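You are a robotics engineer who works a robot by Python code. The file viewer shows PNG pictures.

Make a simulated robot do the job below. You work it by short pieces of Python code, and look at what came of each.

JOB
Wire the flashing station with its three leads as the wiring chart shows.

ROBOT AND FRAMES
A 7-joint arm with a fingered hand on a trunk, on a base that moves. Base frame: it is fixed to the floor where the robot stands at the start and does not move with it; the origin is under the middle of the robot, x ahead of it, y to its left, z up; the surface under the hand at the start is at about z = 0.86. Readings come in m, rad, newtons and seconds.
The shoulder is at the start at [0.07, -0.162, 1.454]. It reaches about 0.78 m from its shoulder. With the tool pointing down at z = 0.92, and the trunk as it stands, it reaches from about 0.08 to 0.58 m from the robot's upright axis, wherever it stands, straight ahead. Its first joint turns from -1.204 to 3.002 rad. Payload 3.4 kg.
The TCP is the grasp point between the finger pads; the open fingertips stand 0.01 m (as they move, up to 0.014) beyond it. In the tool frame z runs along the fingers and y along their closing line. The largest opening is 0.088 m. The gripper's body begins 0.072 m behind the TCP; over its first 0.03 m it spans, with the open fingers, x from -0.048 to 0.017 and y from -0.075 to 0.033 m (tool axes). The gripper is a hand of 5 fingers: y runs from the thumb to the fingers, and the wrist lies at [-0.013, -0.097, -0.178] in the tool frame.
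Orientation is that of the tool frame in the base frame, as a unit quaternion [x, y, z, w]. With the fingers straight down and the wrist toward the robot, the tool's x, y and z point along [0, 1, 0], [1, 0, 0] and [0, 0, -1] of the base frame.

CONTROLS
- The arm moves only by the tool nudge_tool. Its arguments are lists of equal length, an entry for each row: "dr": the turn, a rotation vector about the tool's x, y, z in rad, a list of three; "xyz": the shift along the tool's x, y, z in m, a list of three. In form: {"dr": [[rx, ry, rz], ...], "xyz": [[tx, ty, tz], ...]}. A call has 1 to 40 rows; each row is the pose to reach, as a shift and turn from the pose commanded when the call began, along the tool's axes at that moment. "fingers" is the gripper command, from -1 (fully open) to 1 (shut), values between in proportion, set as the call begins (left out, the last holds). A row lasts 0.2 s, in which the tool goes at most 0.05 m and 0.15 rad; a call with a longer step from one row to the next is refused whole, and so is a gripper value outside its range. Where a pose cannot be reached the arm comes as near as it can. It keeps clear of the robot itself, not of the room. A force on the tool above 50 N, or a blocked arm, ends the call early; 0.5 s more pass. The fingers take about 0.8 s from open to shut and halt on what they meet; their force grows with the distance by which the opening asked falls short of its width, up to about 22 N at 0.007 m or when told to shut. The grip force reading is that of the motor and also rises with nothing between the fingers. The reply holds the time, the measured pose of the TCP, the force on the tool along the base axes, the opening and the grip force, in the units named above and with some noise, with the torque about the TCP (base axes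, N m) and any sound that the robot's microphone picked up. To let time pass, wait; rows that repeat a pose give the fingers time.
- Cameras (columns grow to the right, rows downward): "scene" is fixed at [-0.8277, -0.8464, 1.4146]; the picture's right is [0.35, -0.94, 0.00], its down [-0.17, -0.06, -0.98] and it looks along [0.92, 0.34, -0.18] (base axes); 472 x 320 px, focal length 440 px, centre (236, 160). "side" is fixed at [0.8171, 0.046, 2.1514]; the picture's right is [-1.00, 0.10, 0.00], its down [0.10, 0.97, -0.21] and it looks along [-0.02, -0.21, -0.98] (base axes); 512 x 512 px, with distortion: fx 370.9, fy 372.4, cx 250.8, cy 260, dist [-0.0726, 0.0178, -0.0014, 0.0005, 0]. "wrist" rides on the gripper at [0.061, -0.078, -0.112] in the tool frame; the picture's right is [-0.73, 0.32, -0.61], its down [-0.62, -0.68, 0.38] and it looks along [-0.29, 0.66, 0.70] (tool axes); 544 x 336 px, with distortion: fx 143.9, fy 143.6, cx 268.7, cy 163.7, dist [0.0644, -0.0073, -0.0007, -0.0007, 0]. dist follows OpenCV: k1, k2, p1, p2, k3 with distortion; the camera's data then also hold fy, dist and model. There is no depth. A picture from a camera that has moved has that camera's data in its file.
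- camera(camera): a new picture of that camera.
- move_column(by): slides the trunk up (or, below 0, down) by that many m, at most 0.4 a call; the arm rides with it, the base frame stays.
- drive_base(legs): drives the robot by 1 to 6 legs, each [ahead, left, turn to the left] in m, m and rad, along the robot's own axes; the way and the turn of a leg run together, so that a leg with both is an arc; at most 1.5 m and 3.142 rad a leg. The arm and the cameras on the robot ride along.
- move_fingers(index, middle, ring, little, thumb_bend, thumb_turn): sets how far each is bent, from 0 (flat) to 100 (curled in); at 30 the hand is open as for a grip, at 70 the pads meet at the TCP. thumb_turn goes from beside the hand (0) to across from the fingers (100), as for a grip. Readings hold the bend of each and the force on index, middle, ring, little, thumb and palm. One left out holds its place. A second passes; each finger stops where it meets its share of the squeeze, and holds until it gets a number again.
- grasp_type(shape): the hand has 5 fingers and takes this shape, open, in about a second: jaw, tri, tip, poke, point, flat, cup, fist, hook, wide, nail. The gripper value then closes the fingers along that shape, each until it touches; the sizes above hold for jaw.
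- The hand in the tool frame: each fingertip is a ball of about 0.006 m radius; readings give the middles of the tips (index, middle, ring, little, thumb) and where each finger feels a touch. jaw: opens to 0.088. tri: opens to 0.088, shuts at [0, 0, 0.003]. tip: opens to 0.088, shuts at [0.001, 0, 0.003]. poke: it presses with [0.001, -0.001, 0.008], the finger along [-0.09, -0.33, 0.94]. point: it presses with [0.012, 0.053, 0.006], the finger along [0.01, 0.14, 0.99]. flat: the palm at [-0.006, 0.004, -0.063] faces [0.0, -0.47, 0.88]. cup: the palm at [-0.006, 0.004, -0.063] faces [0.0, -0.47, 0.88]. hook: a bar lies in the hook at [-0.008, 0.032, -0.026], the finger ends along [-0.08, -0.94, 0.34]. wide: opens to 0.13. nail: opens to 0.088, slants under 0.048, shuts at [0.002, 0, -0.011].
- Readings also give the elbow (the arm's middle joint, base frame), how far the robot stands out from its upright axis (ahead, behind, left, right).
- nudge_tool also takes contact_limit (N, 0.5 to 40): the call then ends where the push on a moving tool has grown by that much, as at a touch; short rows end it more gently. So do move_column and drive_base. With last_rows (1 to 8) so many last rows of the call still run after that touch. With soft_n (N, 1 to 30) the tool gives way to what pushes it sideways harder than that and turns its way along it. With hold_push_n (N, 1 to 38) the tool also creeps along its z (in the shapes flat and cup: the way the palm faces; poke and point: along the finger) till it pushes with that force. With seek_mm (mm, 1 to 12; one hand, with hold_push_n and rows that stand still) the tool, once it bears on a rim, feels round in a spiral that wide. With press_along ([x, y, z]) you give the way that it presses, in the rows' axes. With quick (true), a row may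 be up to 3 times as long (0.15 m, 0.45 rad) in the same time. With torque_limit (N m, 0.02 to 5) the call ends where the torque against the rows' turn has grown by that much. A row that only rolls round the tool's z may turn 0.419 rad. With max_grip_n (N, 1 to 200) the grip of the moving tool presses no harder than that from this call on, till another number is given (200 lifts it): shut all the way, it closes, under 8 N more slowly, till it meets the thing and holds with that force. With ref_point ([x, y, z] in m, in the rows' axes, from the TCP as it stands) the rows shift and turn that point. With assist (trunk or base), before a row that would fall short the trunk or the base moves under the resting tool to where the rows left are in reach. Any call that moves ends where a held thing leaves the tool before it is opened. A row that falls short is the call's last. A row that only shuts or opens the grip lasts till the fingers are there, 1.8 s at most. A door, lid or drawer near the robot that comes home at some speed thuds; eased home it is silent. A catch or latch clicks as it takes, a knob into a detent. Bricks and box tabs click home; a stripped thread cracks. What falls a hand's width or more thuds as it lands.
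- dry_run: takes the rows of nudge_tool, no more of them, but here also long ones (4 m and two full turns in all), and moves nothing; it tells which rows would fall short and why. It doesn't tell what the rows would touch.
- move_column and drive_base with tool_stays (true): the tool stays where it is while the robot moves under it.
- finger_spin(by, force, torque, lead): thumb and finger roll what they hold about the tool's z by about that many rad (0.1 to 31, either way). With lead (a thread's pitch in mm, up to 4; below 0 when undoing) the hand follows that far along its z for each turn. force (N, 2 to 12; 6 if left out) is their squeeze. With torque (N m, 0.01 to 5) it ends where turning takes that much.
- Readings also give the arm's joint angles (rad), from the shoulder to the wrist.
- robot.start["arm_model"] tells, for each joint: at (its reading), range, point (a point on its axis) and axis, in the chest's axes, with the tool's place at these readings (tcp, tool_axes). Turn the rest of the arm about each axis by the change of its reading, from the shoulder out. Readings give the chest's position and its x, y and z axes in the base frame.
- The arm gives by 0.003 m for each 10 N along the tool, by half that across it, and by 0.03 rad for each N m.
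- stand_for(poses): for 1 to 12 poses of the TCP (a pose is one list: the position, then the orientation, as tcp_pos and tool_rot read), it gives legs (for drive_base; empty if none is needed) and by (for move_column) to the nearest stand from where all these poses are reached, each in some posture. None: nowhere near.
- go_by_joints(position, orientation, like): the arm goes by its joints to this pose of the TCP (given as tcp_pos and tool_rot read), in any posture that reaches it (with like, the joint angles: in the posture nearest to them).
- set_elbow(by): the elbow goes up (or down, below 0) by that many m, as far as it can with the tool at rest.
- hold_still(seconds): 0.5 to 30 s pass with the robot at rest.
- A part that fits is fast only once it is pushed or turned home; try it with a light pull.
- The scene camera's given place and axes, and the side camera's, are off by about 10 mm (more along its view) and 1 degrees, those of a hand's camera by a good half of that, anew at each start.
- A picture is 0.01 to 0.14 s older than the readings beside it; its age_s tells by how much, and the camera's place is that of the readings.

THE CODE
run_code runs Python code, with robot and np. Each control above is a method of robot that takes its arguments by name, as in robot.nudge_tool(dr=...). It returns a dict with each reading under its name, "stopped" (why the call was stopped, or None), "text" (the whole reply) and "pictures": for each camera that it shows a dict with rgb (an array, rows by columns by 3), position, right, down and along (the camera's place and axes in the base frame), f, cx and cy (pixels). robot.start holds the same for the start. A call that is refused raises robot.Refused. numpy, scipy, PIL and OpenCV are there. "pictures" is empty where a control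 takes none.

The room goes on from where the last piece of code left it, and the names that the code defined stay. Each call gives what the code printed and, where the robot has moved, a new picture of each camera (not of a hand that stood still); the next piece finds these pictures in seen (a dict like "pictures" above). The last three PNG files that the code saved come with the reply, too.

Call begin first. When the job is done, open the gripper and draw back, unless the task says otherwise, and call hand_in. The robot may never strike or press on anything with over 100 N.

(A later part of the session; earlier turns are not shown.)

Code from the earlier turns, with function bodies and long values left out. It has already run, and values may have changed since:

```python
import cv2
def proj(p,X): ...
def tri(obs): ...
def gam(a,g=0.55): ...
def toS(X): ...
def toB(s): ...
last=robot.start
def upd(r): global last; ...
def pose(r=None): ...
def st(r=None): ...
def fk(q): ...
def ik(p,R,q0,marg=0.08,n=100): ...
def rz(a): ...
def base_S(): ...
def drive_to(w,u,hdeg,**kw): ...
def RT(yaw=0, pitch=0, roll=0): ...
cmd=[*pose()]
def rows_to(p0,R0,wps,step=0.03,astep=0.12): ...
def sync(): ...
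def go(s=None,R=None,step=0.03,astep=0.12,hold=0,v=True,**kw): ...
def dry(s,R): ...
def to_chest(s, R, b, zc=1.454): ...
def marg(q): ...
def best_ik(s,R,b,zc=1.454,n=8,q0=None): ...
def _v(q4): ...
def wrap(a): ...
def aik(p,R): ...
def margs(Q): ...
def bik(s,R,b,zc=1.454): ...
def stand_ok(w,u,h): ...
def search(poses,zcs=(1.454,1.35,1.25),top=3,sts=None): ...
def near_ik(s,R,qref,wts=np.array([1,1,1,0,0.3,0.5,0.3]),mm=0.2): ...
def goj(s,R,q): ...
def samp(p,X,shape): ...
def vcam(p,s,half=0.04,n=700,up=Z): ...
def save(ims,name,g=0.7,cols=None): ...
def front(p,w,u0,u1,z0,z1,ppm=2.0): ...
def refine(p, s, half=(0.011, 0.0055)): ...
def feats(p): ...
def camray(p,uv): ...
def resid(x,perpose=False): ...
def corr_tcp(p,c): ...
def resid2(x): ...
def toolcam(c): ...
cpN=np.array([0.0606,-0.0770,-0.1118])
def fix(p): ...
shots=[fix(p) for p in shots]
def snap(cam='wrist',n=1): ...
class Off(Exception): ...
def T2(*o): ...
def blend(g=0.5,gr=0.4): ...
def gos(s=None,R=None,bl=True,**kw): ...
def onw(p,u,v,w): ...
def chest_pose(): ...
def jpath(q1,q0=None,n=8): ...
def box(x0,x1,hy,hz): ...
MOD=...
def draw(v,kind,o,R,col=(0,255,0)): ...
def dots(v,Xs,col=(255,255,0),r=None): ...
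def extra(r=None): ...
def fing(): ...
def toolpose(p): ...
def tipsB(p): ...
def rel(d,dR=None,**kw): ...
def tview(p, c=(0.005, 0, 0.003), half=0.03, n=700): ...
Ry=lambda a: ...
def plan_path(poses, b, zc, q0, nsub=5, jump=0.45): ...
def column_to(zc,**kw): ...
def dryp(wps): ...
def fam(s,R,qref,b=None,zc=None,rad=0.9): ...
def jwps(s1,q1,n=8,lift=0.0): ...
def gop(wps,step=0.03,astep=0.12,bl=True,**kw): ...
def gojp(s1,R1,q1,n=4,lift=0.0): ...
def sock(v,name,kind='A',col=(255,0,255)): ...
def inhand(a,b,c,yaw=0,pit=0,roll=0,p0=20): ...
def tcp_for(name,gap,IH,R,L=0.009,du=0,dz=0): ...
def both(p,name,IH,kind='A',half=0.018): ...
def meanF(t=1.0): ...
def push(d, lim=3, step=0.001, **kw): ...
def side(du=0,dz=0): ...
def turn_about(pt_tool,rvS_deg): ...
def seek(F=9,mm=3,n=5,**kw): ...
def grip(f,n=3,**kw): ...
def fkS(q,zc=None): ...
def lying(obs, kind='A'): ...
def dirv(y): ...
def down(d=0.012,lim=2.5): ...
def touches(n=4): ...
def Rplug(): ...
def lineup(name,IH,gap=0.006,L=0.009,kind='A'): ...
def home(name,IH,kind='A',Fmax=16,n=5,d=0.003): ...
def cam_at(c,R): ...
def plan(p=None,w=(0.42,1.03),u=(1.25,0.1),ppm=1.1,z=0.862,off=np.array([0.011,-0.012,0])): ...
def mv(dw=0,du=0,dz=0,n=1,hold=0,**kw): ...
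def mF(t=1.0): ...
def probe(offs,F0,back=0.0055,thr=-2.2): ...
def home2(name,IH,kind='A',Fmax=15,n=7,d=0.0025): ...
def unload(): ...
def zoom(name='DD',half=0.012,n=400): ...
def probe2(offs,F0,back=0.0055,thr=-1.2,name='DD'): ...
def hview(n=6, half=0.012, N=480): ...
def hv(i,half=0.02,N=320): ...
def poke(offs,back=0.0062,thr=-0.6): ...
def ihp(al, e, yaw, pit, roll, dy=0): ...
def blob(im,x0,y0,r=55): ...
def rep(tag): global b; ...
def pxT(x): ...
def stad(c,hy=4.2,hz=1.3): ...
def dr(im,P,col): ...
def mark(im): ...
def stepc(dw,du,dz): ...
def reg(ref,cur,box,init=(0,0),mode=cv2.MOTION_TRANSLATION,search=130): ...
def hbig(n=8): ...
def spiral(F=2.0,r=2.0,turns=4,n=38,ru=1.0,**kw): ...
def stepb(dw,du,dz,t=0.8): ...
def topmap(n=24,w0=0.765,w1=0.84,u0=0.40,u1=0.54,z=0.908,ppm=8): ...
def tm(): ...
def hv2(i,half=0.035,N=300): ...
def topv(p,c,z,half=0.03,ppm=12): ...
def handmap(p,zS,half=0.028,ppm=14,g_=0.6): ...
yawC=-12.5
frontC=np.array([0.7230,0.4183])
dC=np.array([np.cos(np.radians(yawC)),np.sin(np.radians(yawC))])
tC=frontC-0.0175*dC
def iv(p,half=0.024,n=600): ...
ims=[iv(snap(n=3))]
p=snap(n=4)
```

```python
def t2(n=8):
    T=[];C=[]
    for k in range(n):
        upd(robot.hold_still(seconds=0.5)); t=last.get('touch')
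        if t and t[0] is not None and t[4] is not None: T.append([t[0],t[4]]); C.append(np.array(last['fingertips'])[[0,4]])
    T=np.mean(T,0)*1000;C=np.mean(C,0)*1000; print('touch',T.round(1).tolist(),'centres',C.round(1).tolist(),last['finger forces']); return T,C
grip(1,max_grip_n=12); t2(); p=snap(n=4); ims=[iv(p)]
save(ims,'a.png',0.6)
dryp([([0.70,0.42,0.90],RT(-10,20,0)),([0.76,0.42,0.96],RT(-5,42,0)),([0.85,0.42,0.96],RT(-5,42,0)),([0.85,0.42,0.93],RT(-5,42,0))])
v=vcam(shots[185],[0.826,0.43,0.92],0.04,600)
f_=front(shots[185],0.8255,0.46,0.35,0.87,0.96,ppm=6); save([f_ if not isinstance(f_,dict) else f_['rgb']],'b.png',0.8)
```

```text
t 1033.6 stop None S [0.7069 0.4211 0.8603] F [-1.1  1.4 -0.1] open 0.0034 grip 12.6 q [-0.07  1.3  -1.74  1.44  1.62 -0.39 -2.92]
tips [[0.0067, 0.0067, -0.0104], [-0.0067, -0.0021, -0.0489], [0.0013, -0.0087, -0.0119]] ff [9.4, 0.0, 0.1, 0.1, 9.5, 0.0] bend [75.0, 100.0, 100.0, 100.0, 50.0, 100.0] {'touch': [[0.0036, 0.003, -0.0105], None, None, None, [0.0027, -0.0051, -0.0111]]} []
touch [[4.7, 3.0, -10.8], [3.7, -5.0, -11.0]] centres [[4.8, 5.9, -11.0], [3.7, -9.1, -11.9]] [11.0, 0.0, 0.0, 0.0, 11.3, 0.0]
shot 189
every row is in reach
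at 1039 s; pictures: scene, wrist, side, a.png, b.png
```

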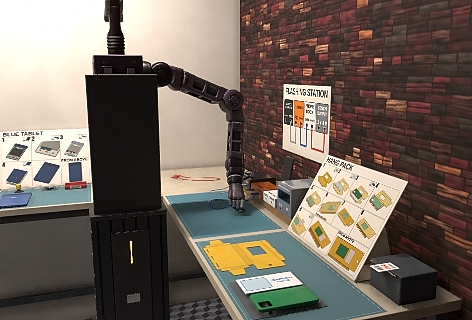

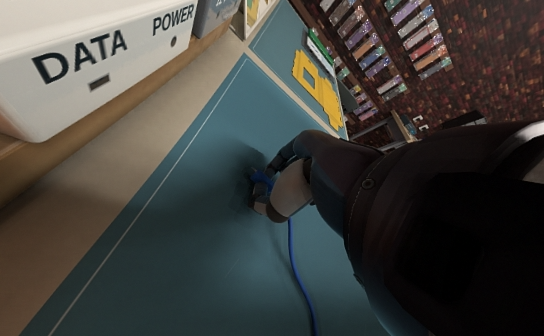

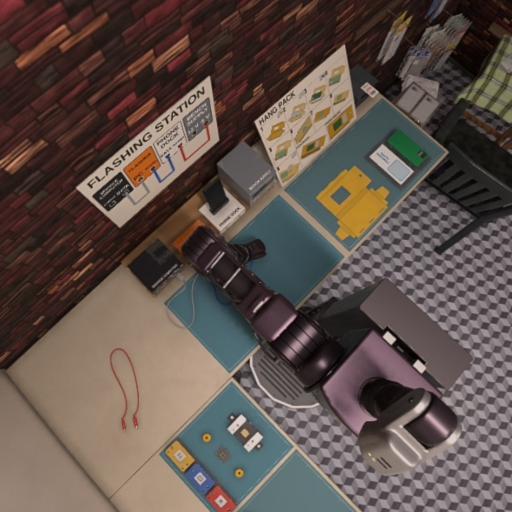

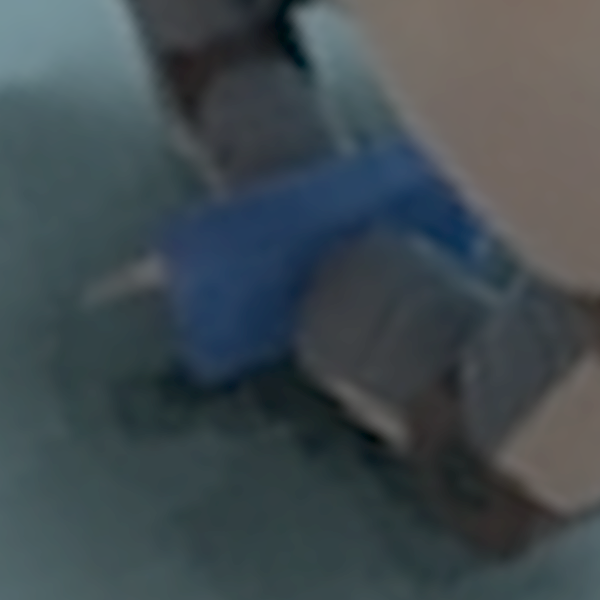

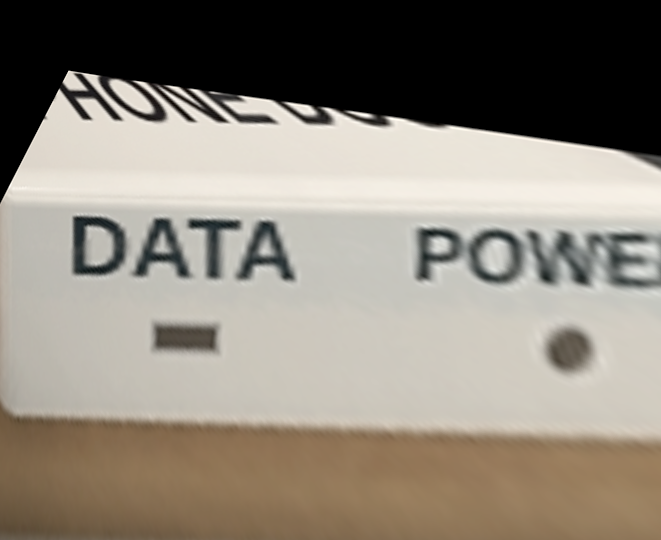

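```python
grip(1,max_grip_n=5); sync()
pinN=np.array([0.003,-0.0015,-0.0112])
def tcp_pin(s,R,pin=None): return np.array(s)-toS(R@(pinN if pin is None else pin))
Rp=RT(-5,42,0)
gos([0.70,0.42,0.90],RT(-10,15,0),step=0.012,astep=0.08)
gos(tcp_pin([0.78,0.42,0.965],Rp),Rp,step=0.015,astep=0.08)
gos(tcp_pin([0.843,0.42,0.96],Rp),Rp,step=0.012); F0=mF(1.5); fing()
p=snap(n=4); save([iv(p,half=0.04)],'a.png',0.7)
```

```text
t 1039.7 stop None S [0.7068 0.421  0.8602] F [-0.1 -0.2 -0.3] open 0.0035 grip 5.7 q [-0.07  1.3  -1.74  1.44  1.62 -0.39 -2.92]
tips [[0.0029, 0.0059, -0.0111], [-0.0067, -0.0021, -0.0489], [0.0041, -0.0095, -0.0114]] ff [5.1, 0.1, 0.0, 0.0, 5.0, 0.0] bend [75.0, 100.0, 100.0, 100.0, 50.0, 100.0] {'touch': [[0.0026, 0.0035, -0.0108], None, None, None, [0.0028, -0.0051, -0.0116]]} []
t 1041.0 stop None S [0.7007 0.421  0.9015] F [ 0.1 -0.5  0.5] open 0.0037 grip 4.7 q [-0.05  1.38 -1.73  1.76  0.84 -0.66 -2.01]
t 1042.8 stop None S [0.7857 0.4183 0.956 ] F [-0.5 -0.3 -0.7] open 0.0037 grip 5.0 q [-0.07  1.41 -1.72  1.78  0.64 -1.05 -1.66]
t 1044.6 stop None S [0.8493 0.4179 0.9499] F [-0.6  0.2 -0.2] open 0.0037 grip 5.0 q [-0.08  1.42 -1.71  1.55  0.74 -0.87 -1.85]
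tips [[0.0029, 0.0059, -0.0111], [-0.0075, -0.0035, -0.0484], [0.0021, -0.0099, -0.0118]] ff [4.9, 0.0, 0.0, 0.0, 5.0, 0.0] bend [75.0, 100.0, 100.0, 100.0, 50.0, 100.0] {'touch': [[0.0017, 0.0031, -0.01], None, None, None, [0.0017, -0.0059, -0.0108]]} []
shot 190
at 1046 s; pictures: scene, wrist, side, a.png
```

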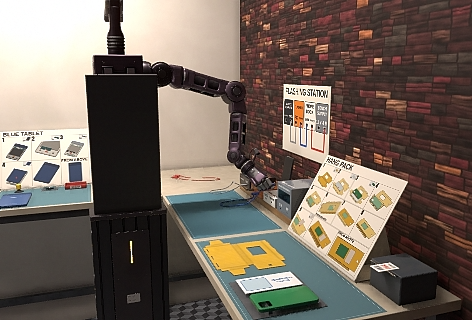

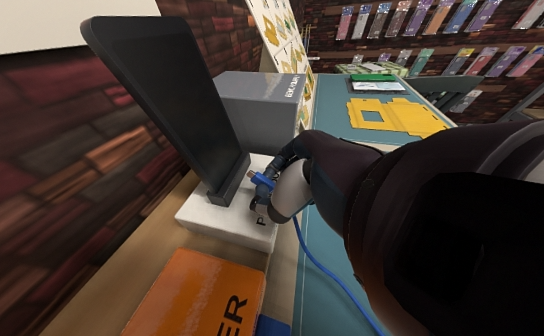

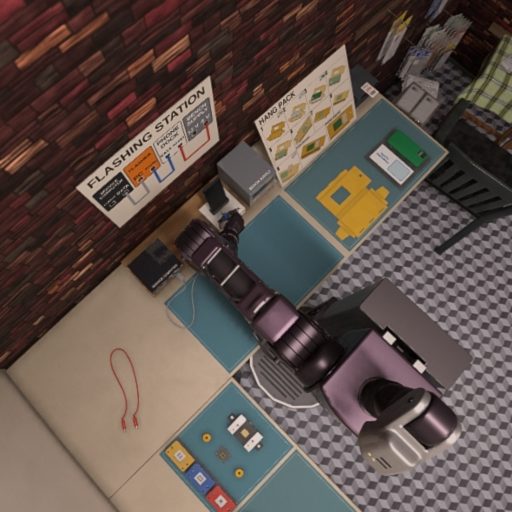

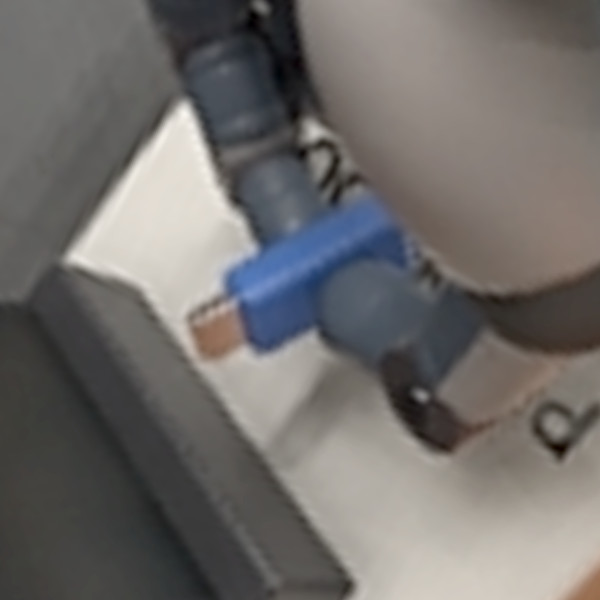

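```python
save([topv(p,[0.855,0.42],0.930,half=0.045,ppm=8)],'a.png',1.0); o,R=toolpose(p); print(toS(o+R@pinN),toS(p['position']))
```

```text
[0.8435 0.4197 0.9598] [0.8134 0.5037 1.078 ]
at 1046 s; pictures: a.png
```

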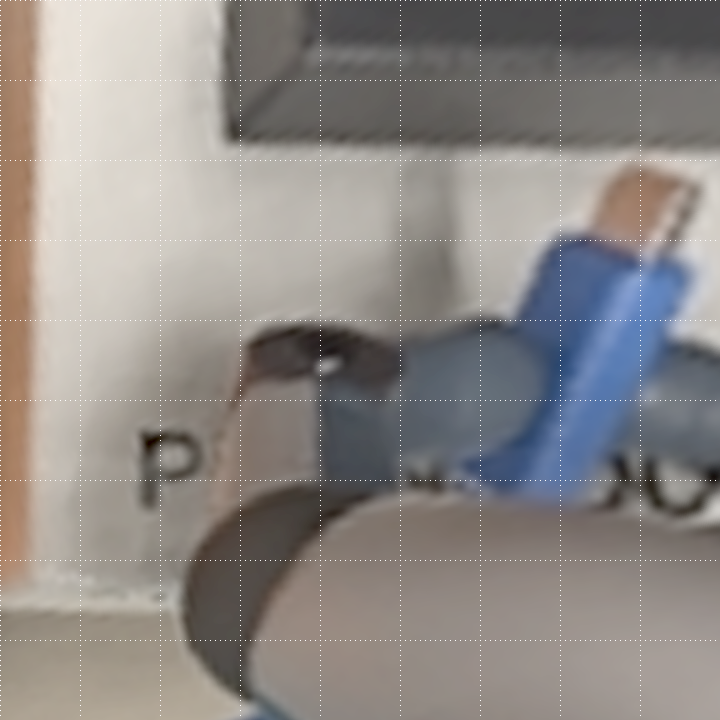

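```python
mv(0.005,0,-0.008,n=3); ims=[]
for k in range(12):
    mv(0.0003,0,-0.002,n=2); F=mF(0.5)-F0; o_,R_=pose(); print(toS(o_+R_@pinN),F.round(1),last['finger forces'])
    if k%2==1 or F[2]>2.5: ims.append(iv(snap(n=2),half=0.03,n=400))
    if F[2]>2.5: break
save(ims,'a.png',0.7,cols=3)
```

```text
[0.8484 0.4198 0.9495] [ 0.2 -0.  -0.1] [5.0, 0.1, 0.0, 0.1, 5.0, 0.0]
[0.8483 0.4187 0.9473] [ 0.   0.2 -0.3] [5.0, 0.0, 0.0, 0.0, 5.0, 0.1]
shot 191
[0.8484 0.4199 0.9476] [ 0.1  0.2 -0. ] [5.0, 0.0, 0.0, 0.1, 5.0, 0.0]
[0.8497 0.4196 0.9437] [0.2 0.  0.6] [5.1, 0.0, 0.0, 0.0, 5.3, 0.0]
shot 192
[0.8487 0.4203 0.9423] [ 0.5 -0.1  0.7] [5.1, 0.0, 0.0, 0.1, 5.4, 0.1]
[0.8493 0.4189 0.9384] [0.9 0.1 2. ] [5.3, 0.1, 0.1, 0.0, 5.7, 0.0]
shot 193
[0.8495 0.4201 0.9379] [1.  0.9 2.3] [4.8, 0.0, 0.0, 0.0, 5.6, 0.1]
[0.8496 0.4202 0.9378] [ 0.6 -0.4  5. ] [6.8, 0.0, 0.1, 0.0, 6.8, 0.0]
shot 194
at 1056 s; pictures: scene, wrist, side, a.png
```

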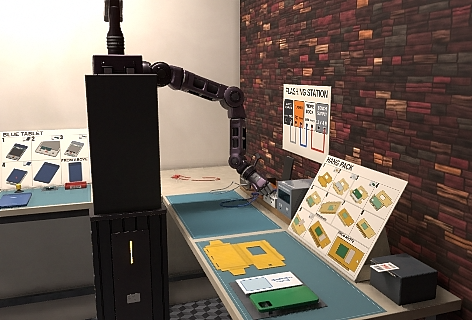

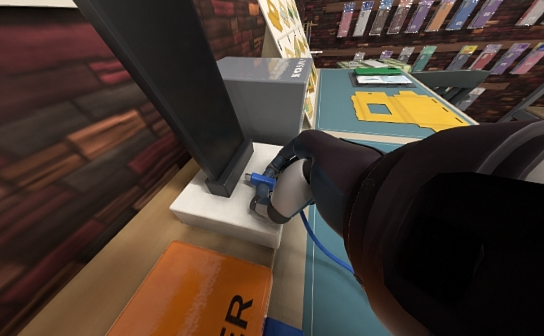

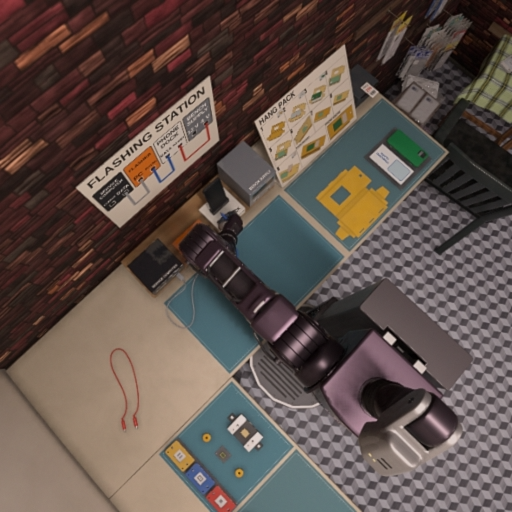

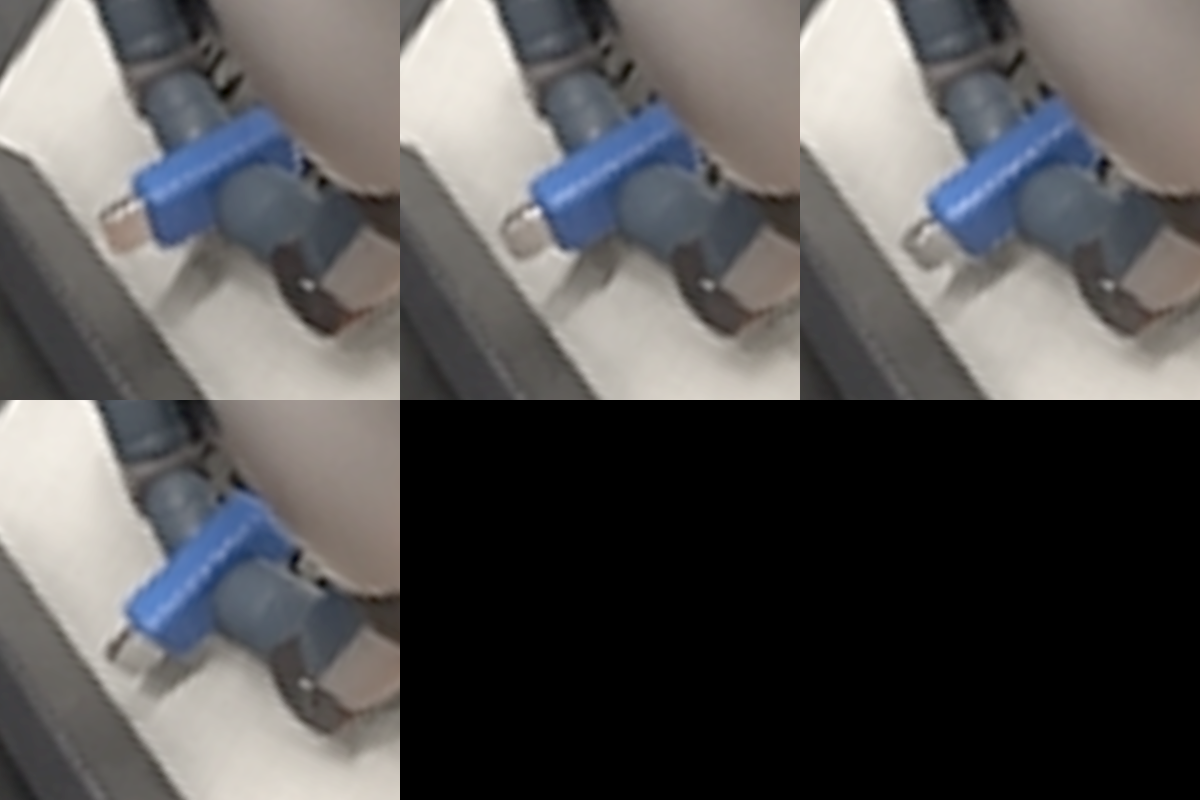

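```python
pd=snap(n=6); mv(0,0,0.008,n=4); T,C=t2(); p=snap(n=8)
MOD_C=MOD['C']
def ihn(al,e,p0,yaw=0,roll=0,pin=None):
    Rr=inhand(0,0,0,yaw,0,roll,p0=p0)[1]; return (pinN if pin is None else pin)+Rr@np.array([al,0,e])/1000,Rr
def ov(p,IHx,half=0.022,n=600):
    o,R=toolpose(p); v=vcam(p,toS(o+R@(pinN+[0.004,0,0.004])),half,n,up=-R[:,2])
    if IHx is not None: draw(v,'C',o+R@IHx[0],R@IHx[1])
    return v['rgb']
pinN=T.mean(0)/1000; print(pinN)
save([ov(p,None),ov(p,ihn(15,-1.5,30)),ov(p,ihn(15,-1.5,40)),ov(pd,ihn(15,-1.5,40))],'a.png',0.8,cols=2)
```

```text
shot 195
touch [[3.0, 2.8, -10.3], [1.8, -5.2, -10.6]] centres [[3.6, 6.7, -11.5], [2.0, -9.8, -11.8]] [4.3, 0.1, 0.0, 0.0, 4.2, 0.1]
shot 196
[ 0.0024 -0.0012 -0.0104]
at 1062 s; pictures: scene, wrist, side, a.png
```

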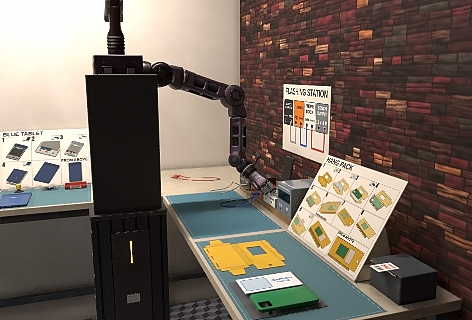

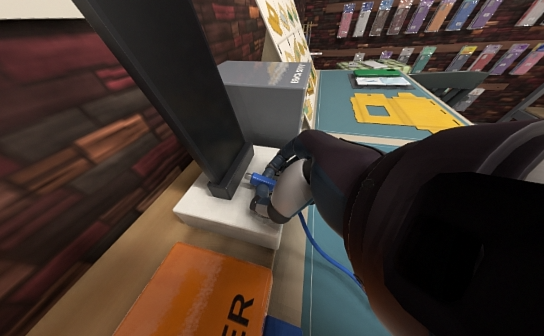

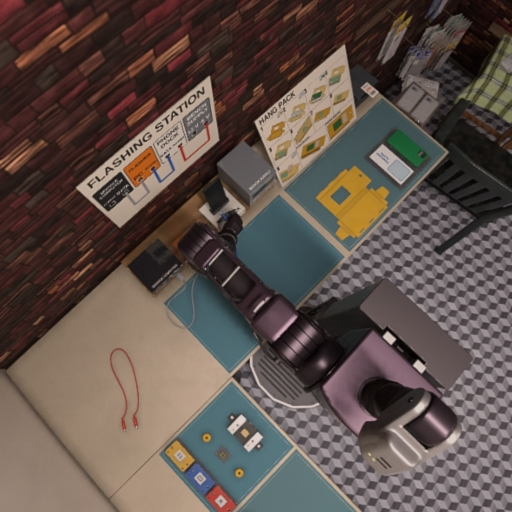

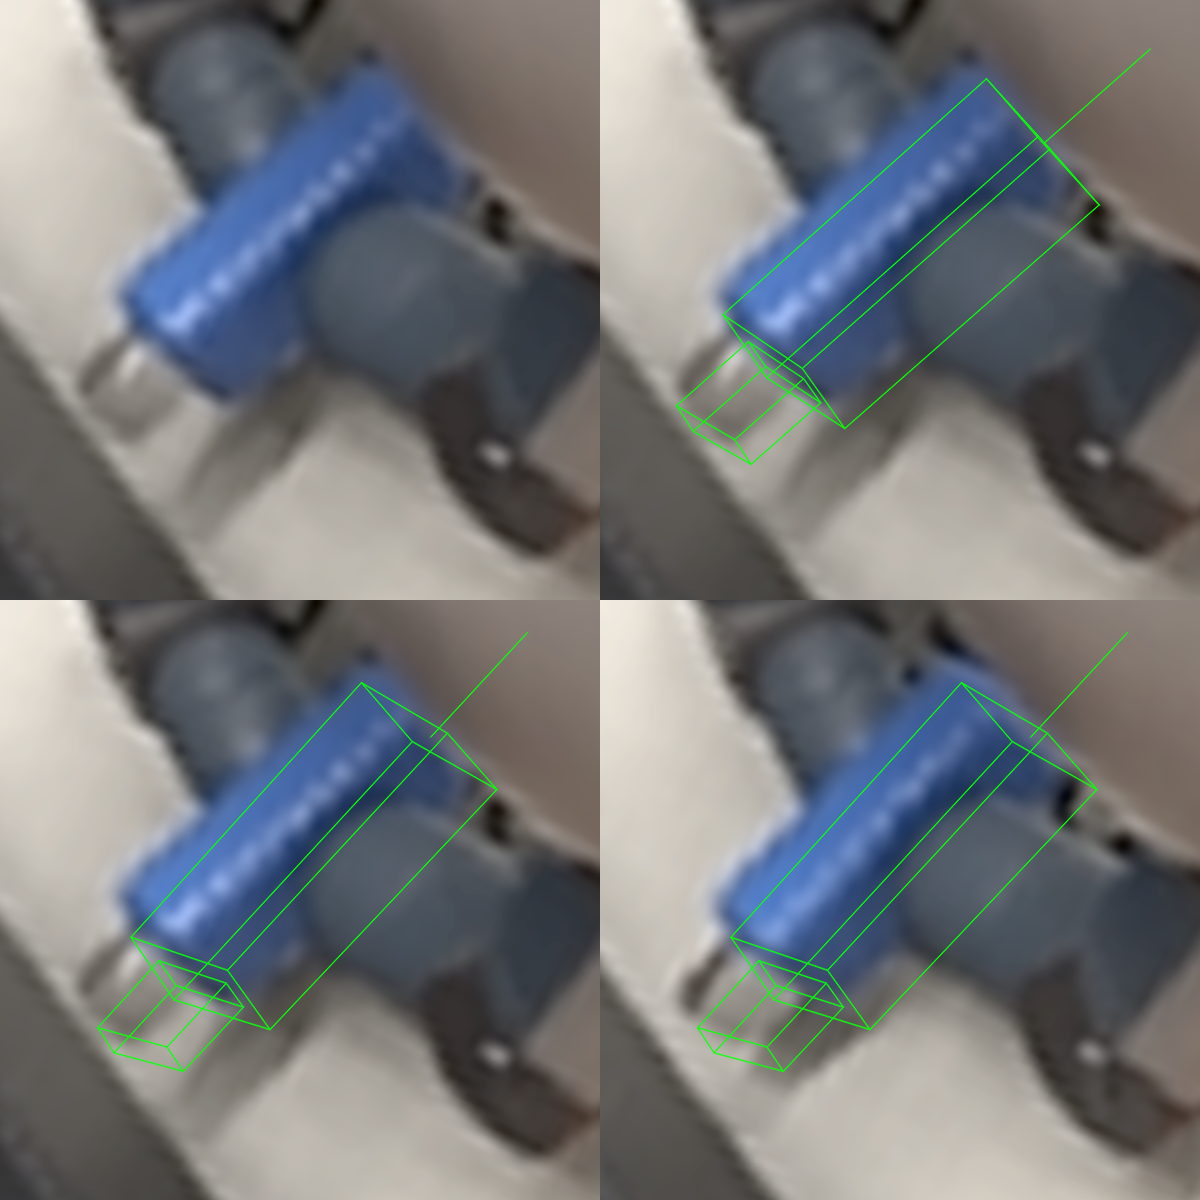

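```python
mv(0,0,0.004,n=2); Rp=RT(-5,51,0); o_,R_=cmd[0],cmd[1]; sp=toS(o_+R_@pinN)
gos(tcp_pin([0.847,sp[1],0.946],Rp),Rp,step=0.005,astep=0.05); F0=mF(1.5); ims=[]
for k in range(8):
    mv(0.0003,0,-0.0015,n=2); F=mF(0.5)-F0; o_,R_=pose(); print(toS(o_+R_@pinN),F.round(1),last['finger forces'])
    if F[2]>3.5: break
pd=snap(n=4); mv(0,0,0.008,n=4); T,C=t2(); p=snap(n=8); pinN=T.mean(0)/1000
save([ov(p,None),ov(p,ihn(14,-2.5,35)),ov(p,ihn(14,-2.5,42)),ov(pd,ihn(14,-2.5,42))],'a.png',0.8,cols=2)
```

```text
t 1063.6 stop None S [0.853  0.4188 0.9377] F [-0.7  0.4  0.7] open 0.0038 grip 5.6 q [-0.07  1.31 -1.7   1.45  0.72 -1.   -1.74]
[0.8465 0.4183 0.9443] [-0.   0.3 -0.1] [4.3, 0.0, 0.0, 0.0, 4.2, 0.0]
[0.8454 0.4189 0.943 ] [0.1 0.1 0.1] [4.1, 0.0, 0.0, 0.0, 4.2, 0.0]
[0.847  0.4204 0.9414] [-0.  -0.1  0.2] [4.2, 0.0, 0.0, 0.0, 4.0, 0.0]
[0.8478 0.4197 0.9389] [0.  0.5 0.4] [4.2, 0.0, 0.1, 0.1, 4.2, 0.0]
[0.8471 0.4187 0.9383] [ 0.1 -0.1  0.5] [4.3, 0.1, 0.0, 0.0, 4.2, 0.0]
[0.8466 0.4184 0.9373] [ 0.7 -0.1  2.8] [4.7, 0.4, 0.0, 0.0, 4.3, 0.0]
[0.8479 0.4196 0.9366] [-1.2 -0.2  5. ] [4.8, 2.3, 0.0, 0.0, 4.8, 0.1]
shot 197
touch [[3.1, 2.9, -10.0], [2.7, -5.1, -11.0]] centres [[3.6, 6.7, -11.5], [2.0, -9.8, -11.8]] [4.3, 0.0, 0.1, 0.0, 4.3, 0.1]
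shot 198
at 1078 s; pictures: scene, wrist, side, a.png
```

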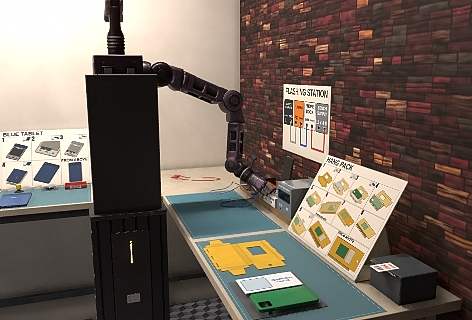

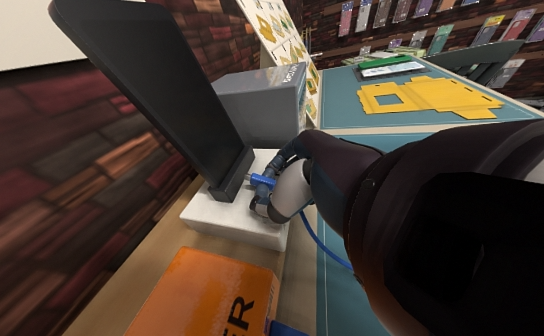

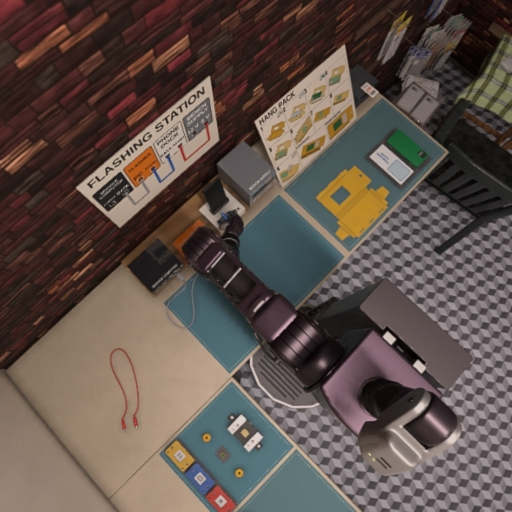

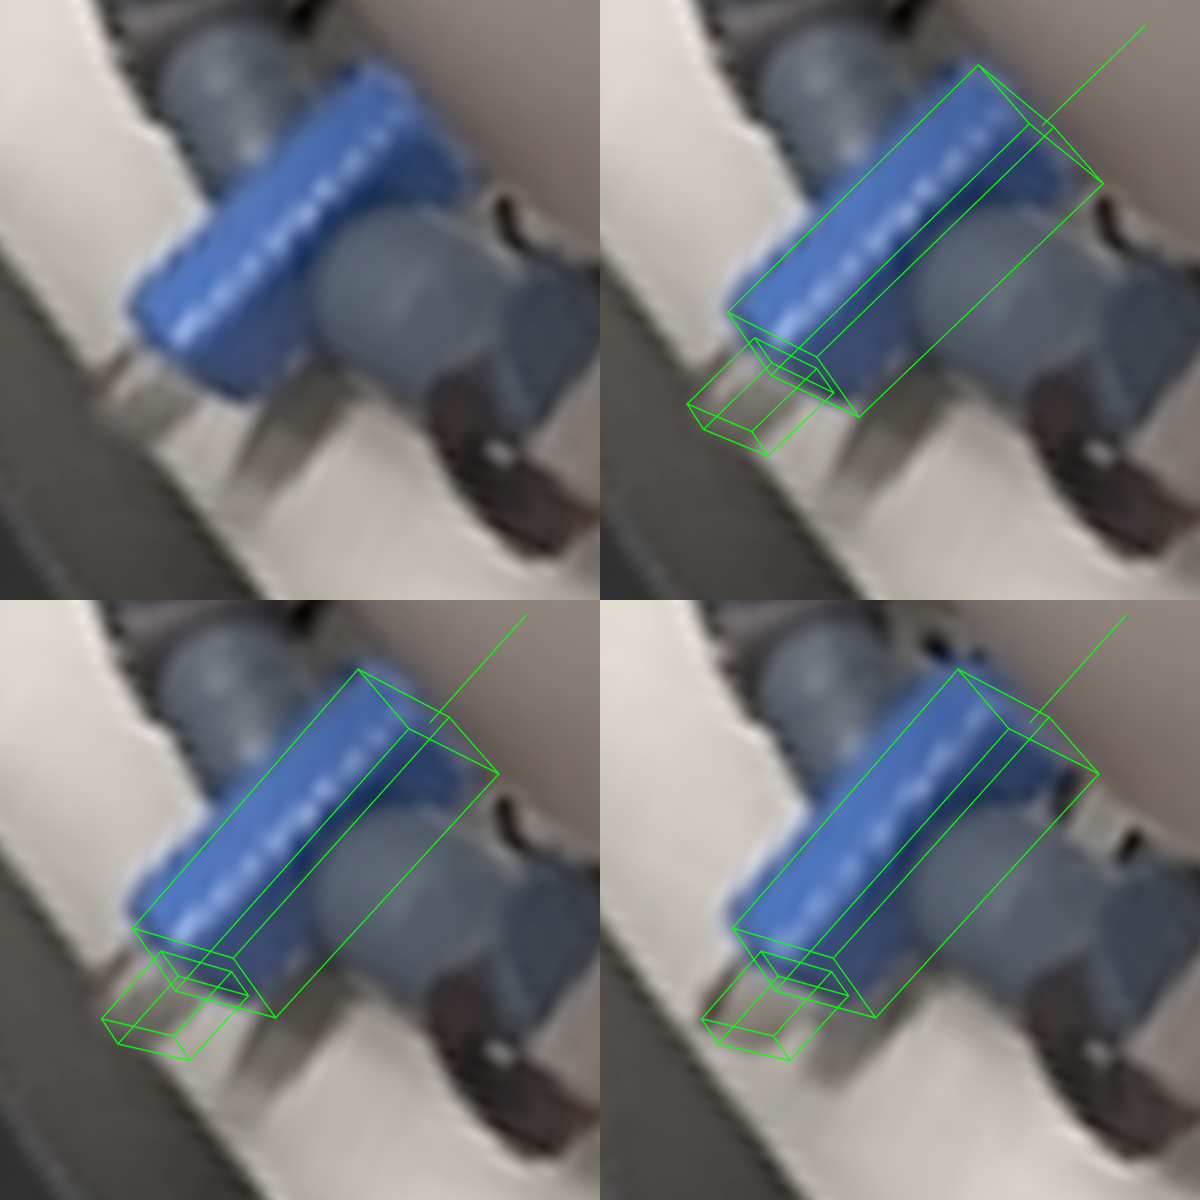

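```python
mv(0,0,0.015,n=3); gos([0.77,0.44,0.965],RT(-0.7,38,0),step=0.015,astep=0.08)
for u_ in (0.50,0.56,0.62):
    for ro in (45,70,90):
        Q,el=aik(*to_chest([0.75,u_,0.96],RT(-0.7,36,ro),base_S(),last['chest position'][2])); m=margs(Q); k=(Q[:,5]<0)&(Q[:,1]>0.5)&(Q[:,2]<0); i=np.where(k,m,-9).argmax(); print(u_,ro,round(float(m[i]),2),Q[i].round(1),k.sum())
for b_ in [(0.285,0.47,75),(0.30,0.42,60)]:
  for ro in (20,45,70,90):
        Q,el=aik(*to_chest([0.76,0.48,0.96],RT(-0.7,36,ro),b_,last['chest position'][2])); m=margs(Q); k=(Q[:,5]<0)&(Q[:,1]>0.5)&(Q[:,2]<0); i=np.where(k,m,-9).argmax(); print(b_,ro,round(float(m[i]),2),Q[i].round(1),k.sum())
```

```text
t 1081.0 stop None S [0.7694 0.441  0.9653] F [-0.3 -0.4 -0.6] open 0.0039 grip 4.8 q [-0.06  1.46 -1.68  1.9   0.59 -1.1  -1.72]
0.5 45 0.35 [-0.5  1.5 -1.5  2.  -0.4 -1.1 -0.7] 50
0.5 70 0.16 [-0.9  1.3 -1.1  1.7 -0.9 -1.3 -0.3] 50
0.5 90 0.08 [-1.1  1.  -0.8  1.5 -1.3 -1.3 -0.1] 52
0.56 45 0.37 [ 0.4  1.5 -2.2  2.  -0.2 -1.  -0.9] 50
0.56 70 0.22 [-0.8  1.4 -1.   1.9 -0.8 -1.2 -0.4] 50
0.56 90 0.13 [-1.   1.1 -0.8  1.6 -1.2 -1.3 -0.2] 51
0.62 45 0.27 [ 0.7  1.5 -2.3  2.  -0.  -1.  -1.1] 50
0.62 70 0.28 [-0.7  1.4 -1.1  1.9 -0.7 -1.1 -0.6] 49
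0.62 90 0.2 [-0.9  1.2 -0.8  1.7 -1.1 -1.2 -0.3] 50
(0.285, 0.47, 75) 20 0.16 [ 0.7  1.4 -2.1  2.1  0.5 -1.3 -1.8] 47
(0.285, 0.47, 75) 45 0.39 [-0.5  1.5 -1.   2.1 -0.1 -1.  -1.3] 49
(0.285, 0.47, 75) 70 0.36 [-0.7  1.4 -1.1  1.9 -0.8 -1.1 -0.7] 51
(0.285, 0.47, 75) 90 0.26 [-0.8  1.3 -0.9  1.7 -1.2 -1.2 -0.3] 52
(0.3, 0.42, 60) 20 0.07 [ 1.3  1.  -2.5  2.   0.7 -1.3 -1.8] 38
(0.3, 0.42, 60) 45 0.23 [ 1.1  1.2 -2.3  2.1  0.2 -1.2 -1.6] 43
(0.3, 0.42, 60) 70 0.49 [-0.3  1.3 -1.   2.  -0.5 -0.9 -1.4] 45
(0.3, 0.42, 60) 90 0.6 [-0.5  1.2 -0.8  1.8 -1.1 -0.8 -0.8] 47
at 1081 s; pictures: scene, wrist, side
```

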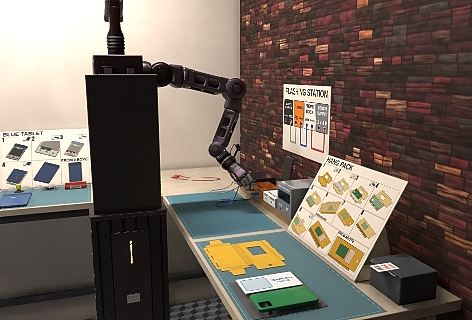

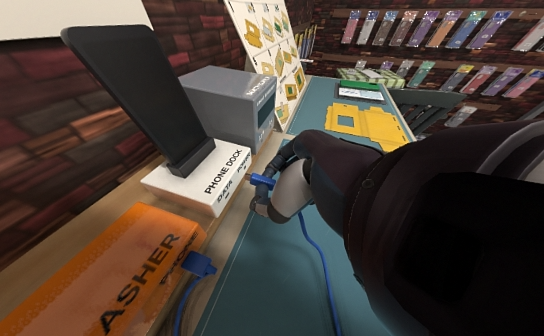

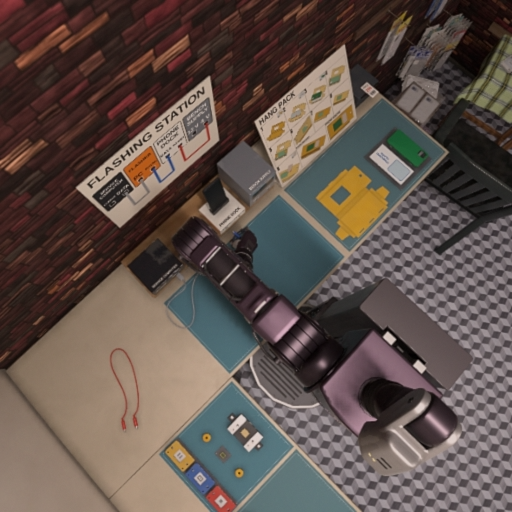

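```python
gos([0.76,0.50,0.965],RT(-0.7,36,35),step=0.015,astep=0.07)
gos([0.76,0.50,0.96],RT(-0.7,36,64),step=0.015,astep=0.07)
drive_to(0.30,0.421,60,tool_stays=True); sync(); st()
gos([0.765,0.47,0.945],RT(-0.7,36,90),step=0.015,astep=0.07); fing()
p=snap(n=6); save([ov(p,None),ov(p,ihn(14,-2.5,35))],'a.png',0.8,cols=2)
```

```text
t 1083.3 stop None S [0.7617 0.4992 0.963 ] F [-0.6 -0.6 -0.6] open 0.0039 grip 4.9 q [-0.18  1.53 -1.71  2.01 -0.18 -0.98 -0.96]
t 1085.6 stop None S [0.7594 0.4987 0.9589] F [ 0.  -0.9  0.2] open 0.0039 grip 5.1 q [-0.28  1.35 -1.86  1.79 -0.76 -1.31 -0.28]
base [ 0.299  0.416 60.842] None
t 1092.5 stop None S [0.7592 0.5054 0.9597] F [ 0.2  0.1 -0.5] open 0.0039 grip 5.0 q [ 0.27  1.31 -1.49  2.07 -0.23 -1.03 -1.5 ]
t 1094.4 stop None S [0.7634 0.4693 0.9468] F [-0.3  0.4  0.4] open 0.0039 grip 5.0 q [ 0.01  1.26 -1.48  1.78 -1.07 -1.   -0.64]
tips [[0.0036, 0.0067, -0.0115], [-0.0068, -0.0033, -0.0478], [0.002, -0.0098, -0.0118]] ff [4.0, 0.1, 0.0, 0.1, 3.9, 0.0] bend [75.0, 100.0, 100.0, 100.0, 50.0, 100.0] {'touch': [[0.0026, 0.0029, -0.0113], None, None, None, [0.003, -0.0046, -0.0112]]} []
shot 199
at 1094 s; pictures: scene, wrist, side, a.png
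```

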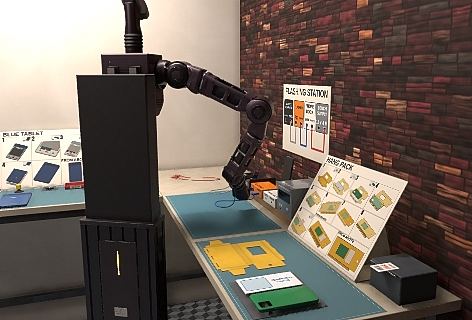

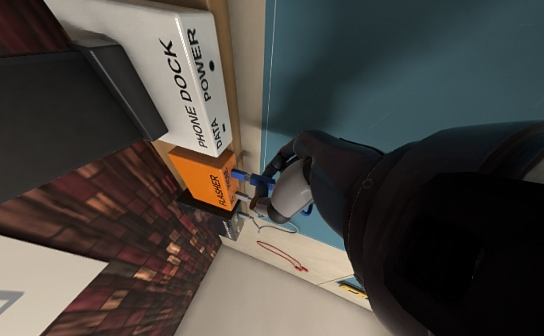

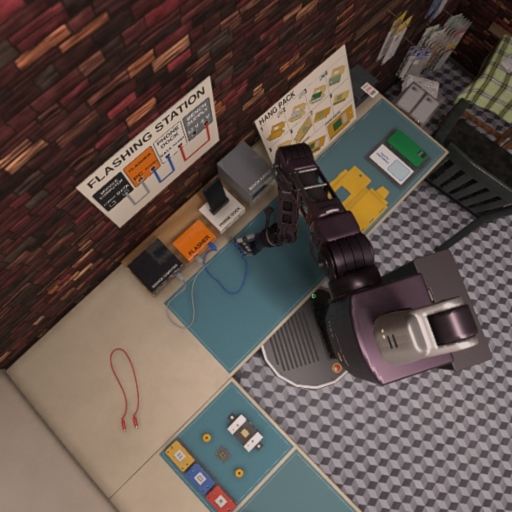

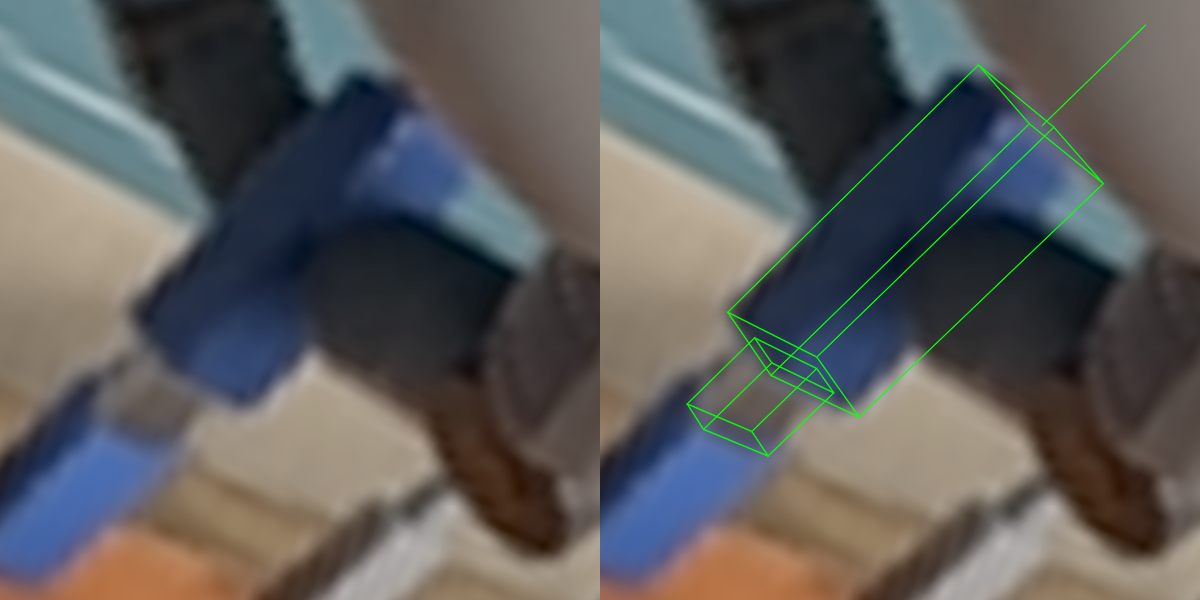

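```python
Rq=RT(-0.7,36,90)
gos(tcp_pin([0.785,0.432,0.915],Rq),Rq,step=0.008)
def topmap2(n=24,w0=0.755,w1=0.835,u0=0.405,u1=0.465,z=0.909,ppm=8):
    m=topmap(n,w0,w1,u0,u1,z,ppm); bl=np.clip((m[...,2].astype(float)-m[...,1]*0.6-m[...,0]*0.4+8)*4,0,255).astype(np.uint8)
    out=np.hstack([gam(m,0.8),np.dstack([bl]*3)]).copy(); W_=m.shape[1]
    for k in range(0,W_,10*ppm): out[::8,k]=(255,255,0); out[::8,k+W_]=(255,255,0)
    return out
save([topmap2(z=0.918)],'b.png',1.0)
p=snap(n=6); save([ov(p,None),ov(p,ihn(14,-2.5,36))],'a.png',0.8,cols=2)
```

```text
t 1096.4 stop None S [0.7886 0.4414 0.9132] F [-0.1 -0.7  0.2] open 0.0039 grip 5.1 q [-0.02  1.2  -1.49  1.54 -1.2  -0.95 -0.44]
shot 200
at 1096 s; pictures: scene, wrist, side, b.png, a.png
```

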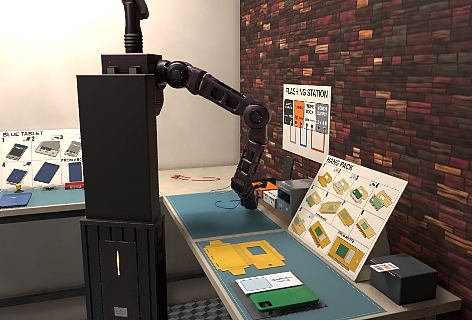

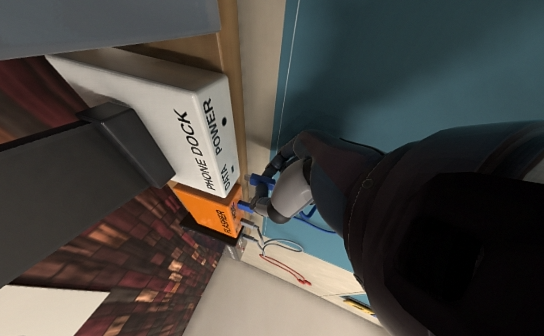

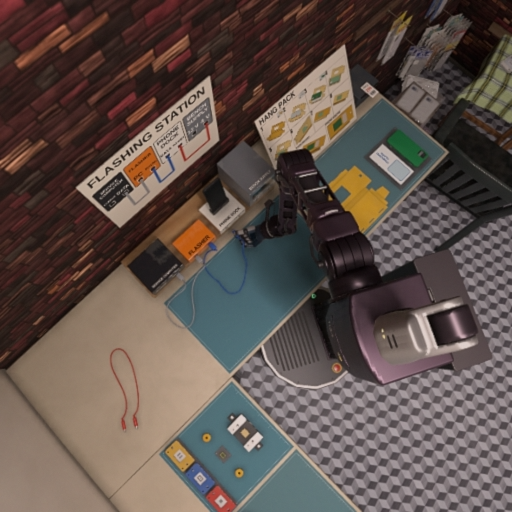

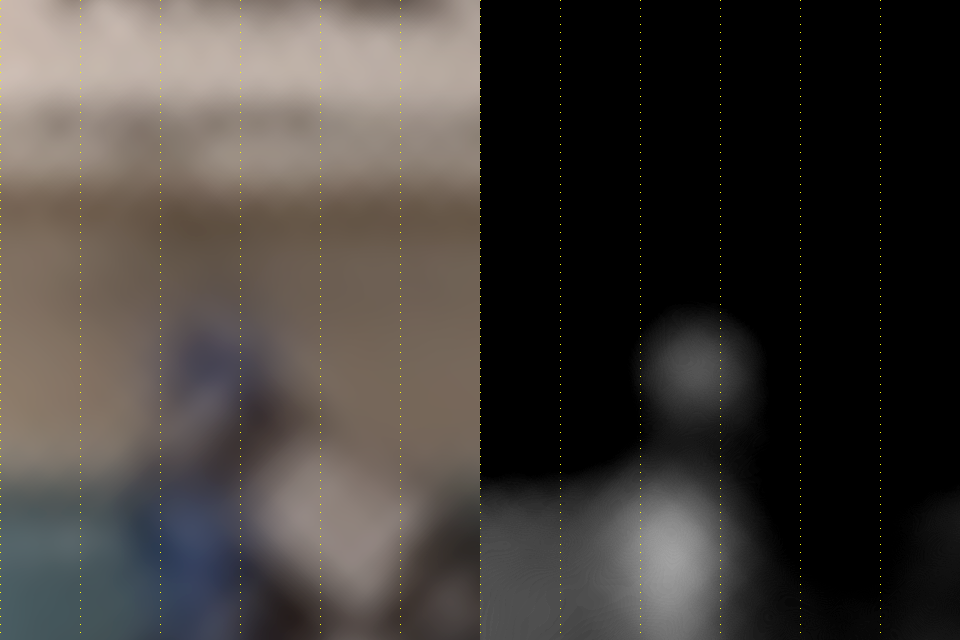

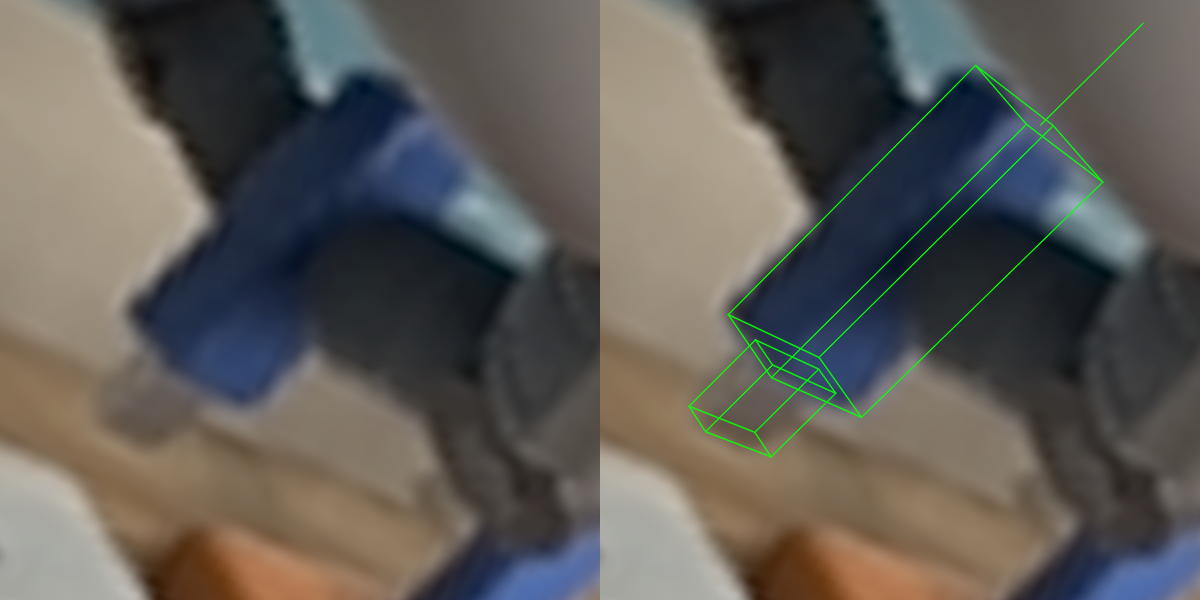

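```python
Rq=RT(-0.7,40,90)
gos(tcp_pin([0.785,0.4785,0.910],Rq),Rq,step=0.008)
gos(tcp_pin([0.803,0.4785,0.908],Rq),Rq,step=0.006); F0=mF(1.0)
p=snap(n=4); o,R=toolpose(p); print(toS(o+R@cpN) if 'cpN' in globals() else None)
save([vcam(p,[0.82,0.47,0.908],0.035,700)['rgb']],'a.png',0.8); save([topmap2(u0=0.44,u1=0.52,w0=0.77,w1=0.85,z=0.911)],'b.png',1.0)
```

```text
t 1097.9 stop None S [0.789  0.4876 0.911 ] F [ 0.6 -0.   0.3] open 0.0039 grip 4.7 q [ 0.05  1.14 -1.44  1.59 -1.02 -0.92 -0.6 ]
t 1099.1 stop None S [0.8082 0.4883 0.9034] F [ 0.1  0.9 -0.5] open 0.0039 grip 5.2 q [ 0.07  1.13 -1.43  1.51 -1.04 -0.87 -0.55]
shot 201
[0.7808 0.3627 0.9812]
at 1100 s; pictures: scene, wrist, side, a.png, b.png
```

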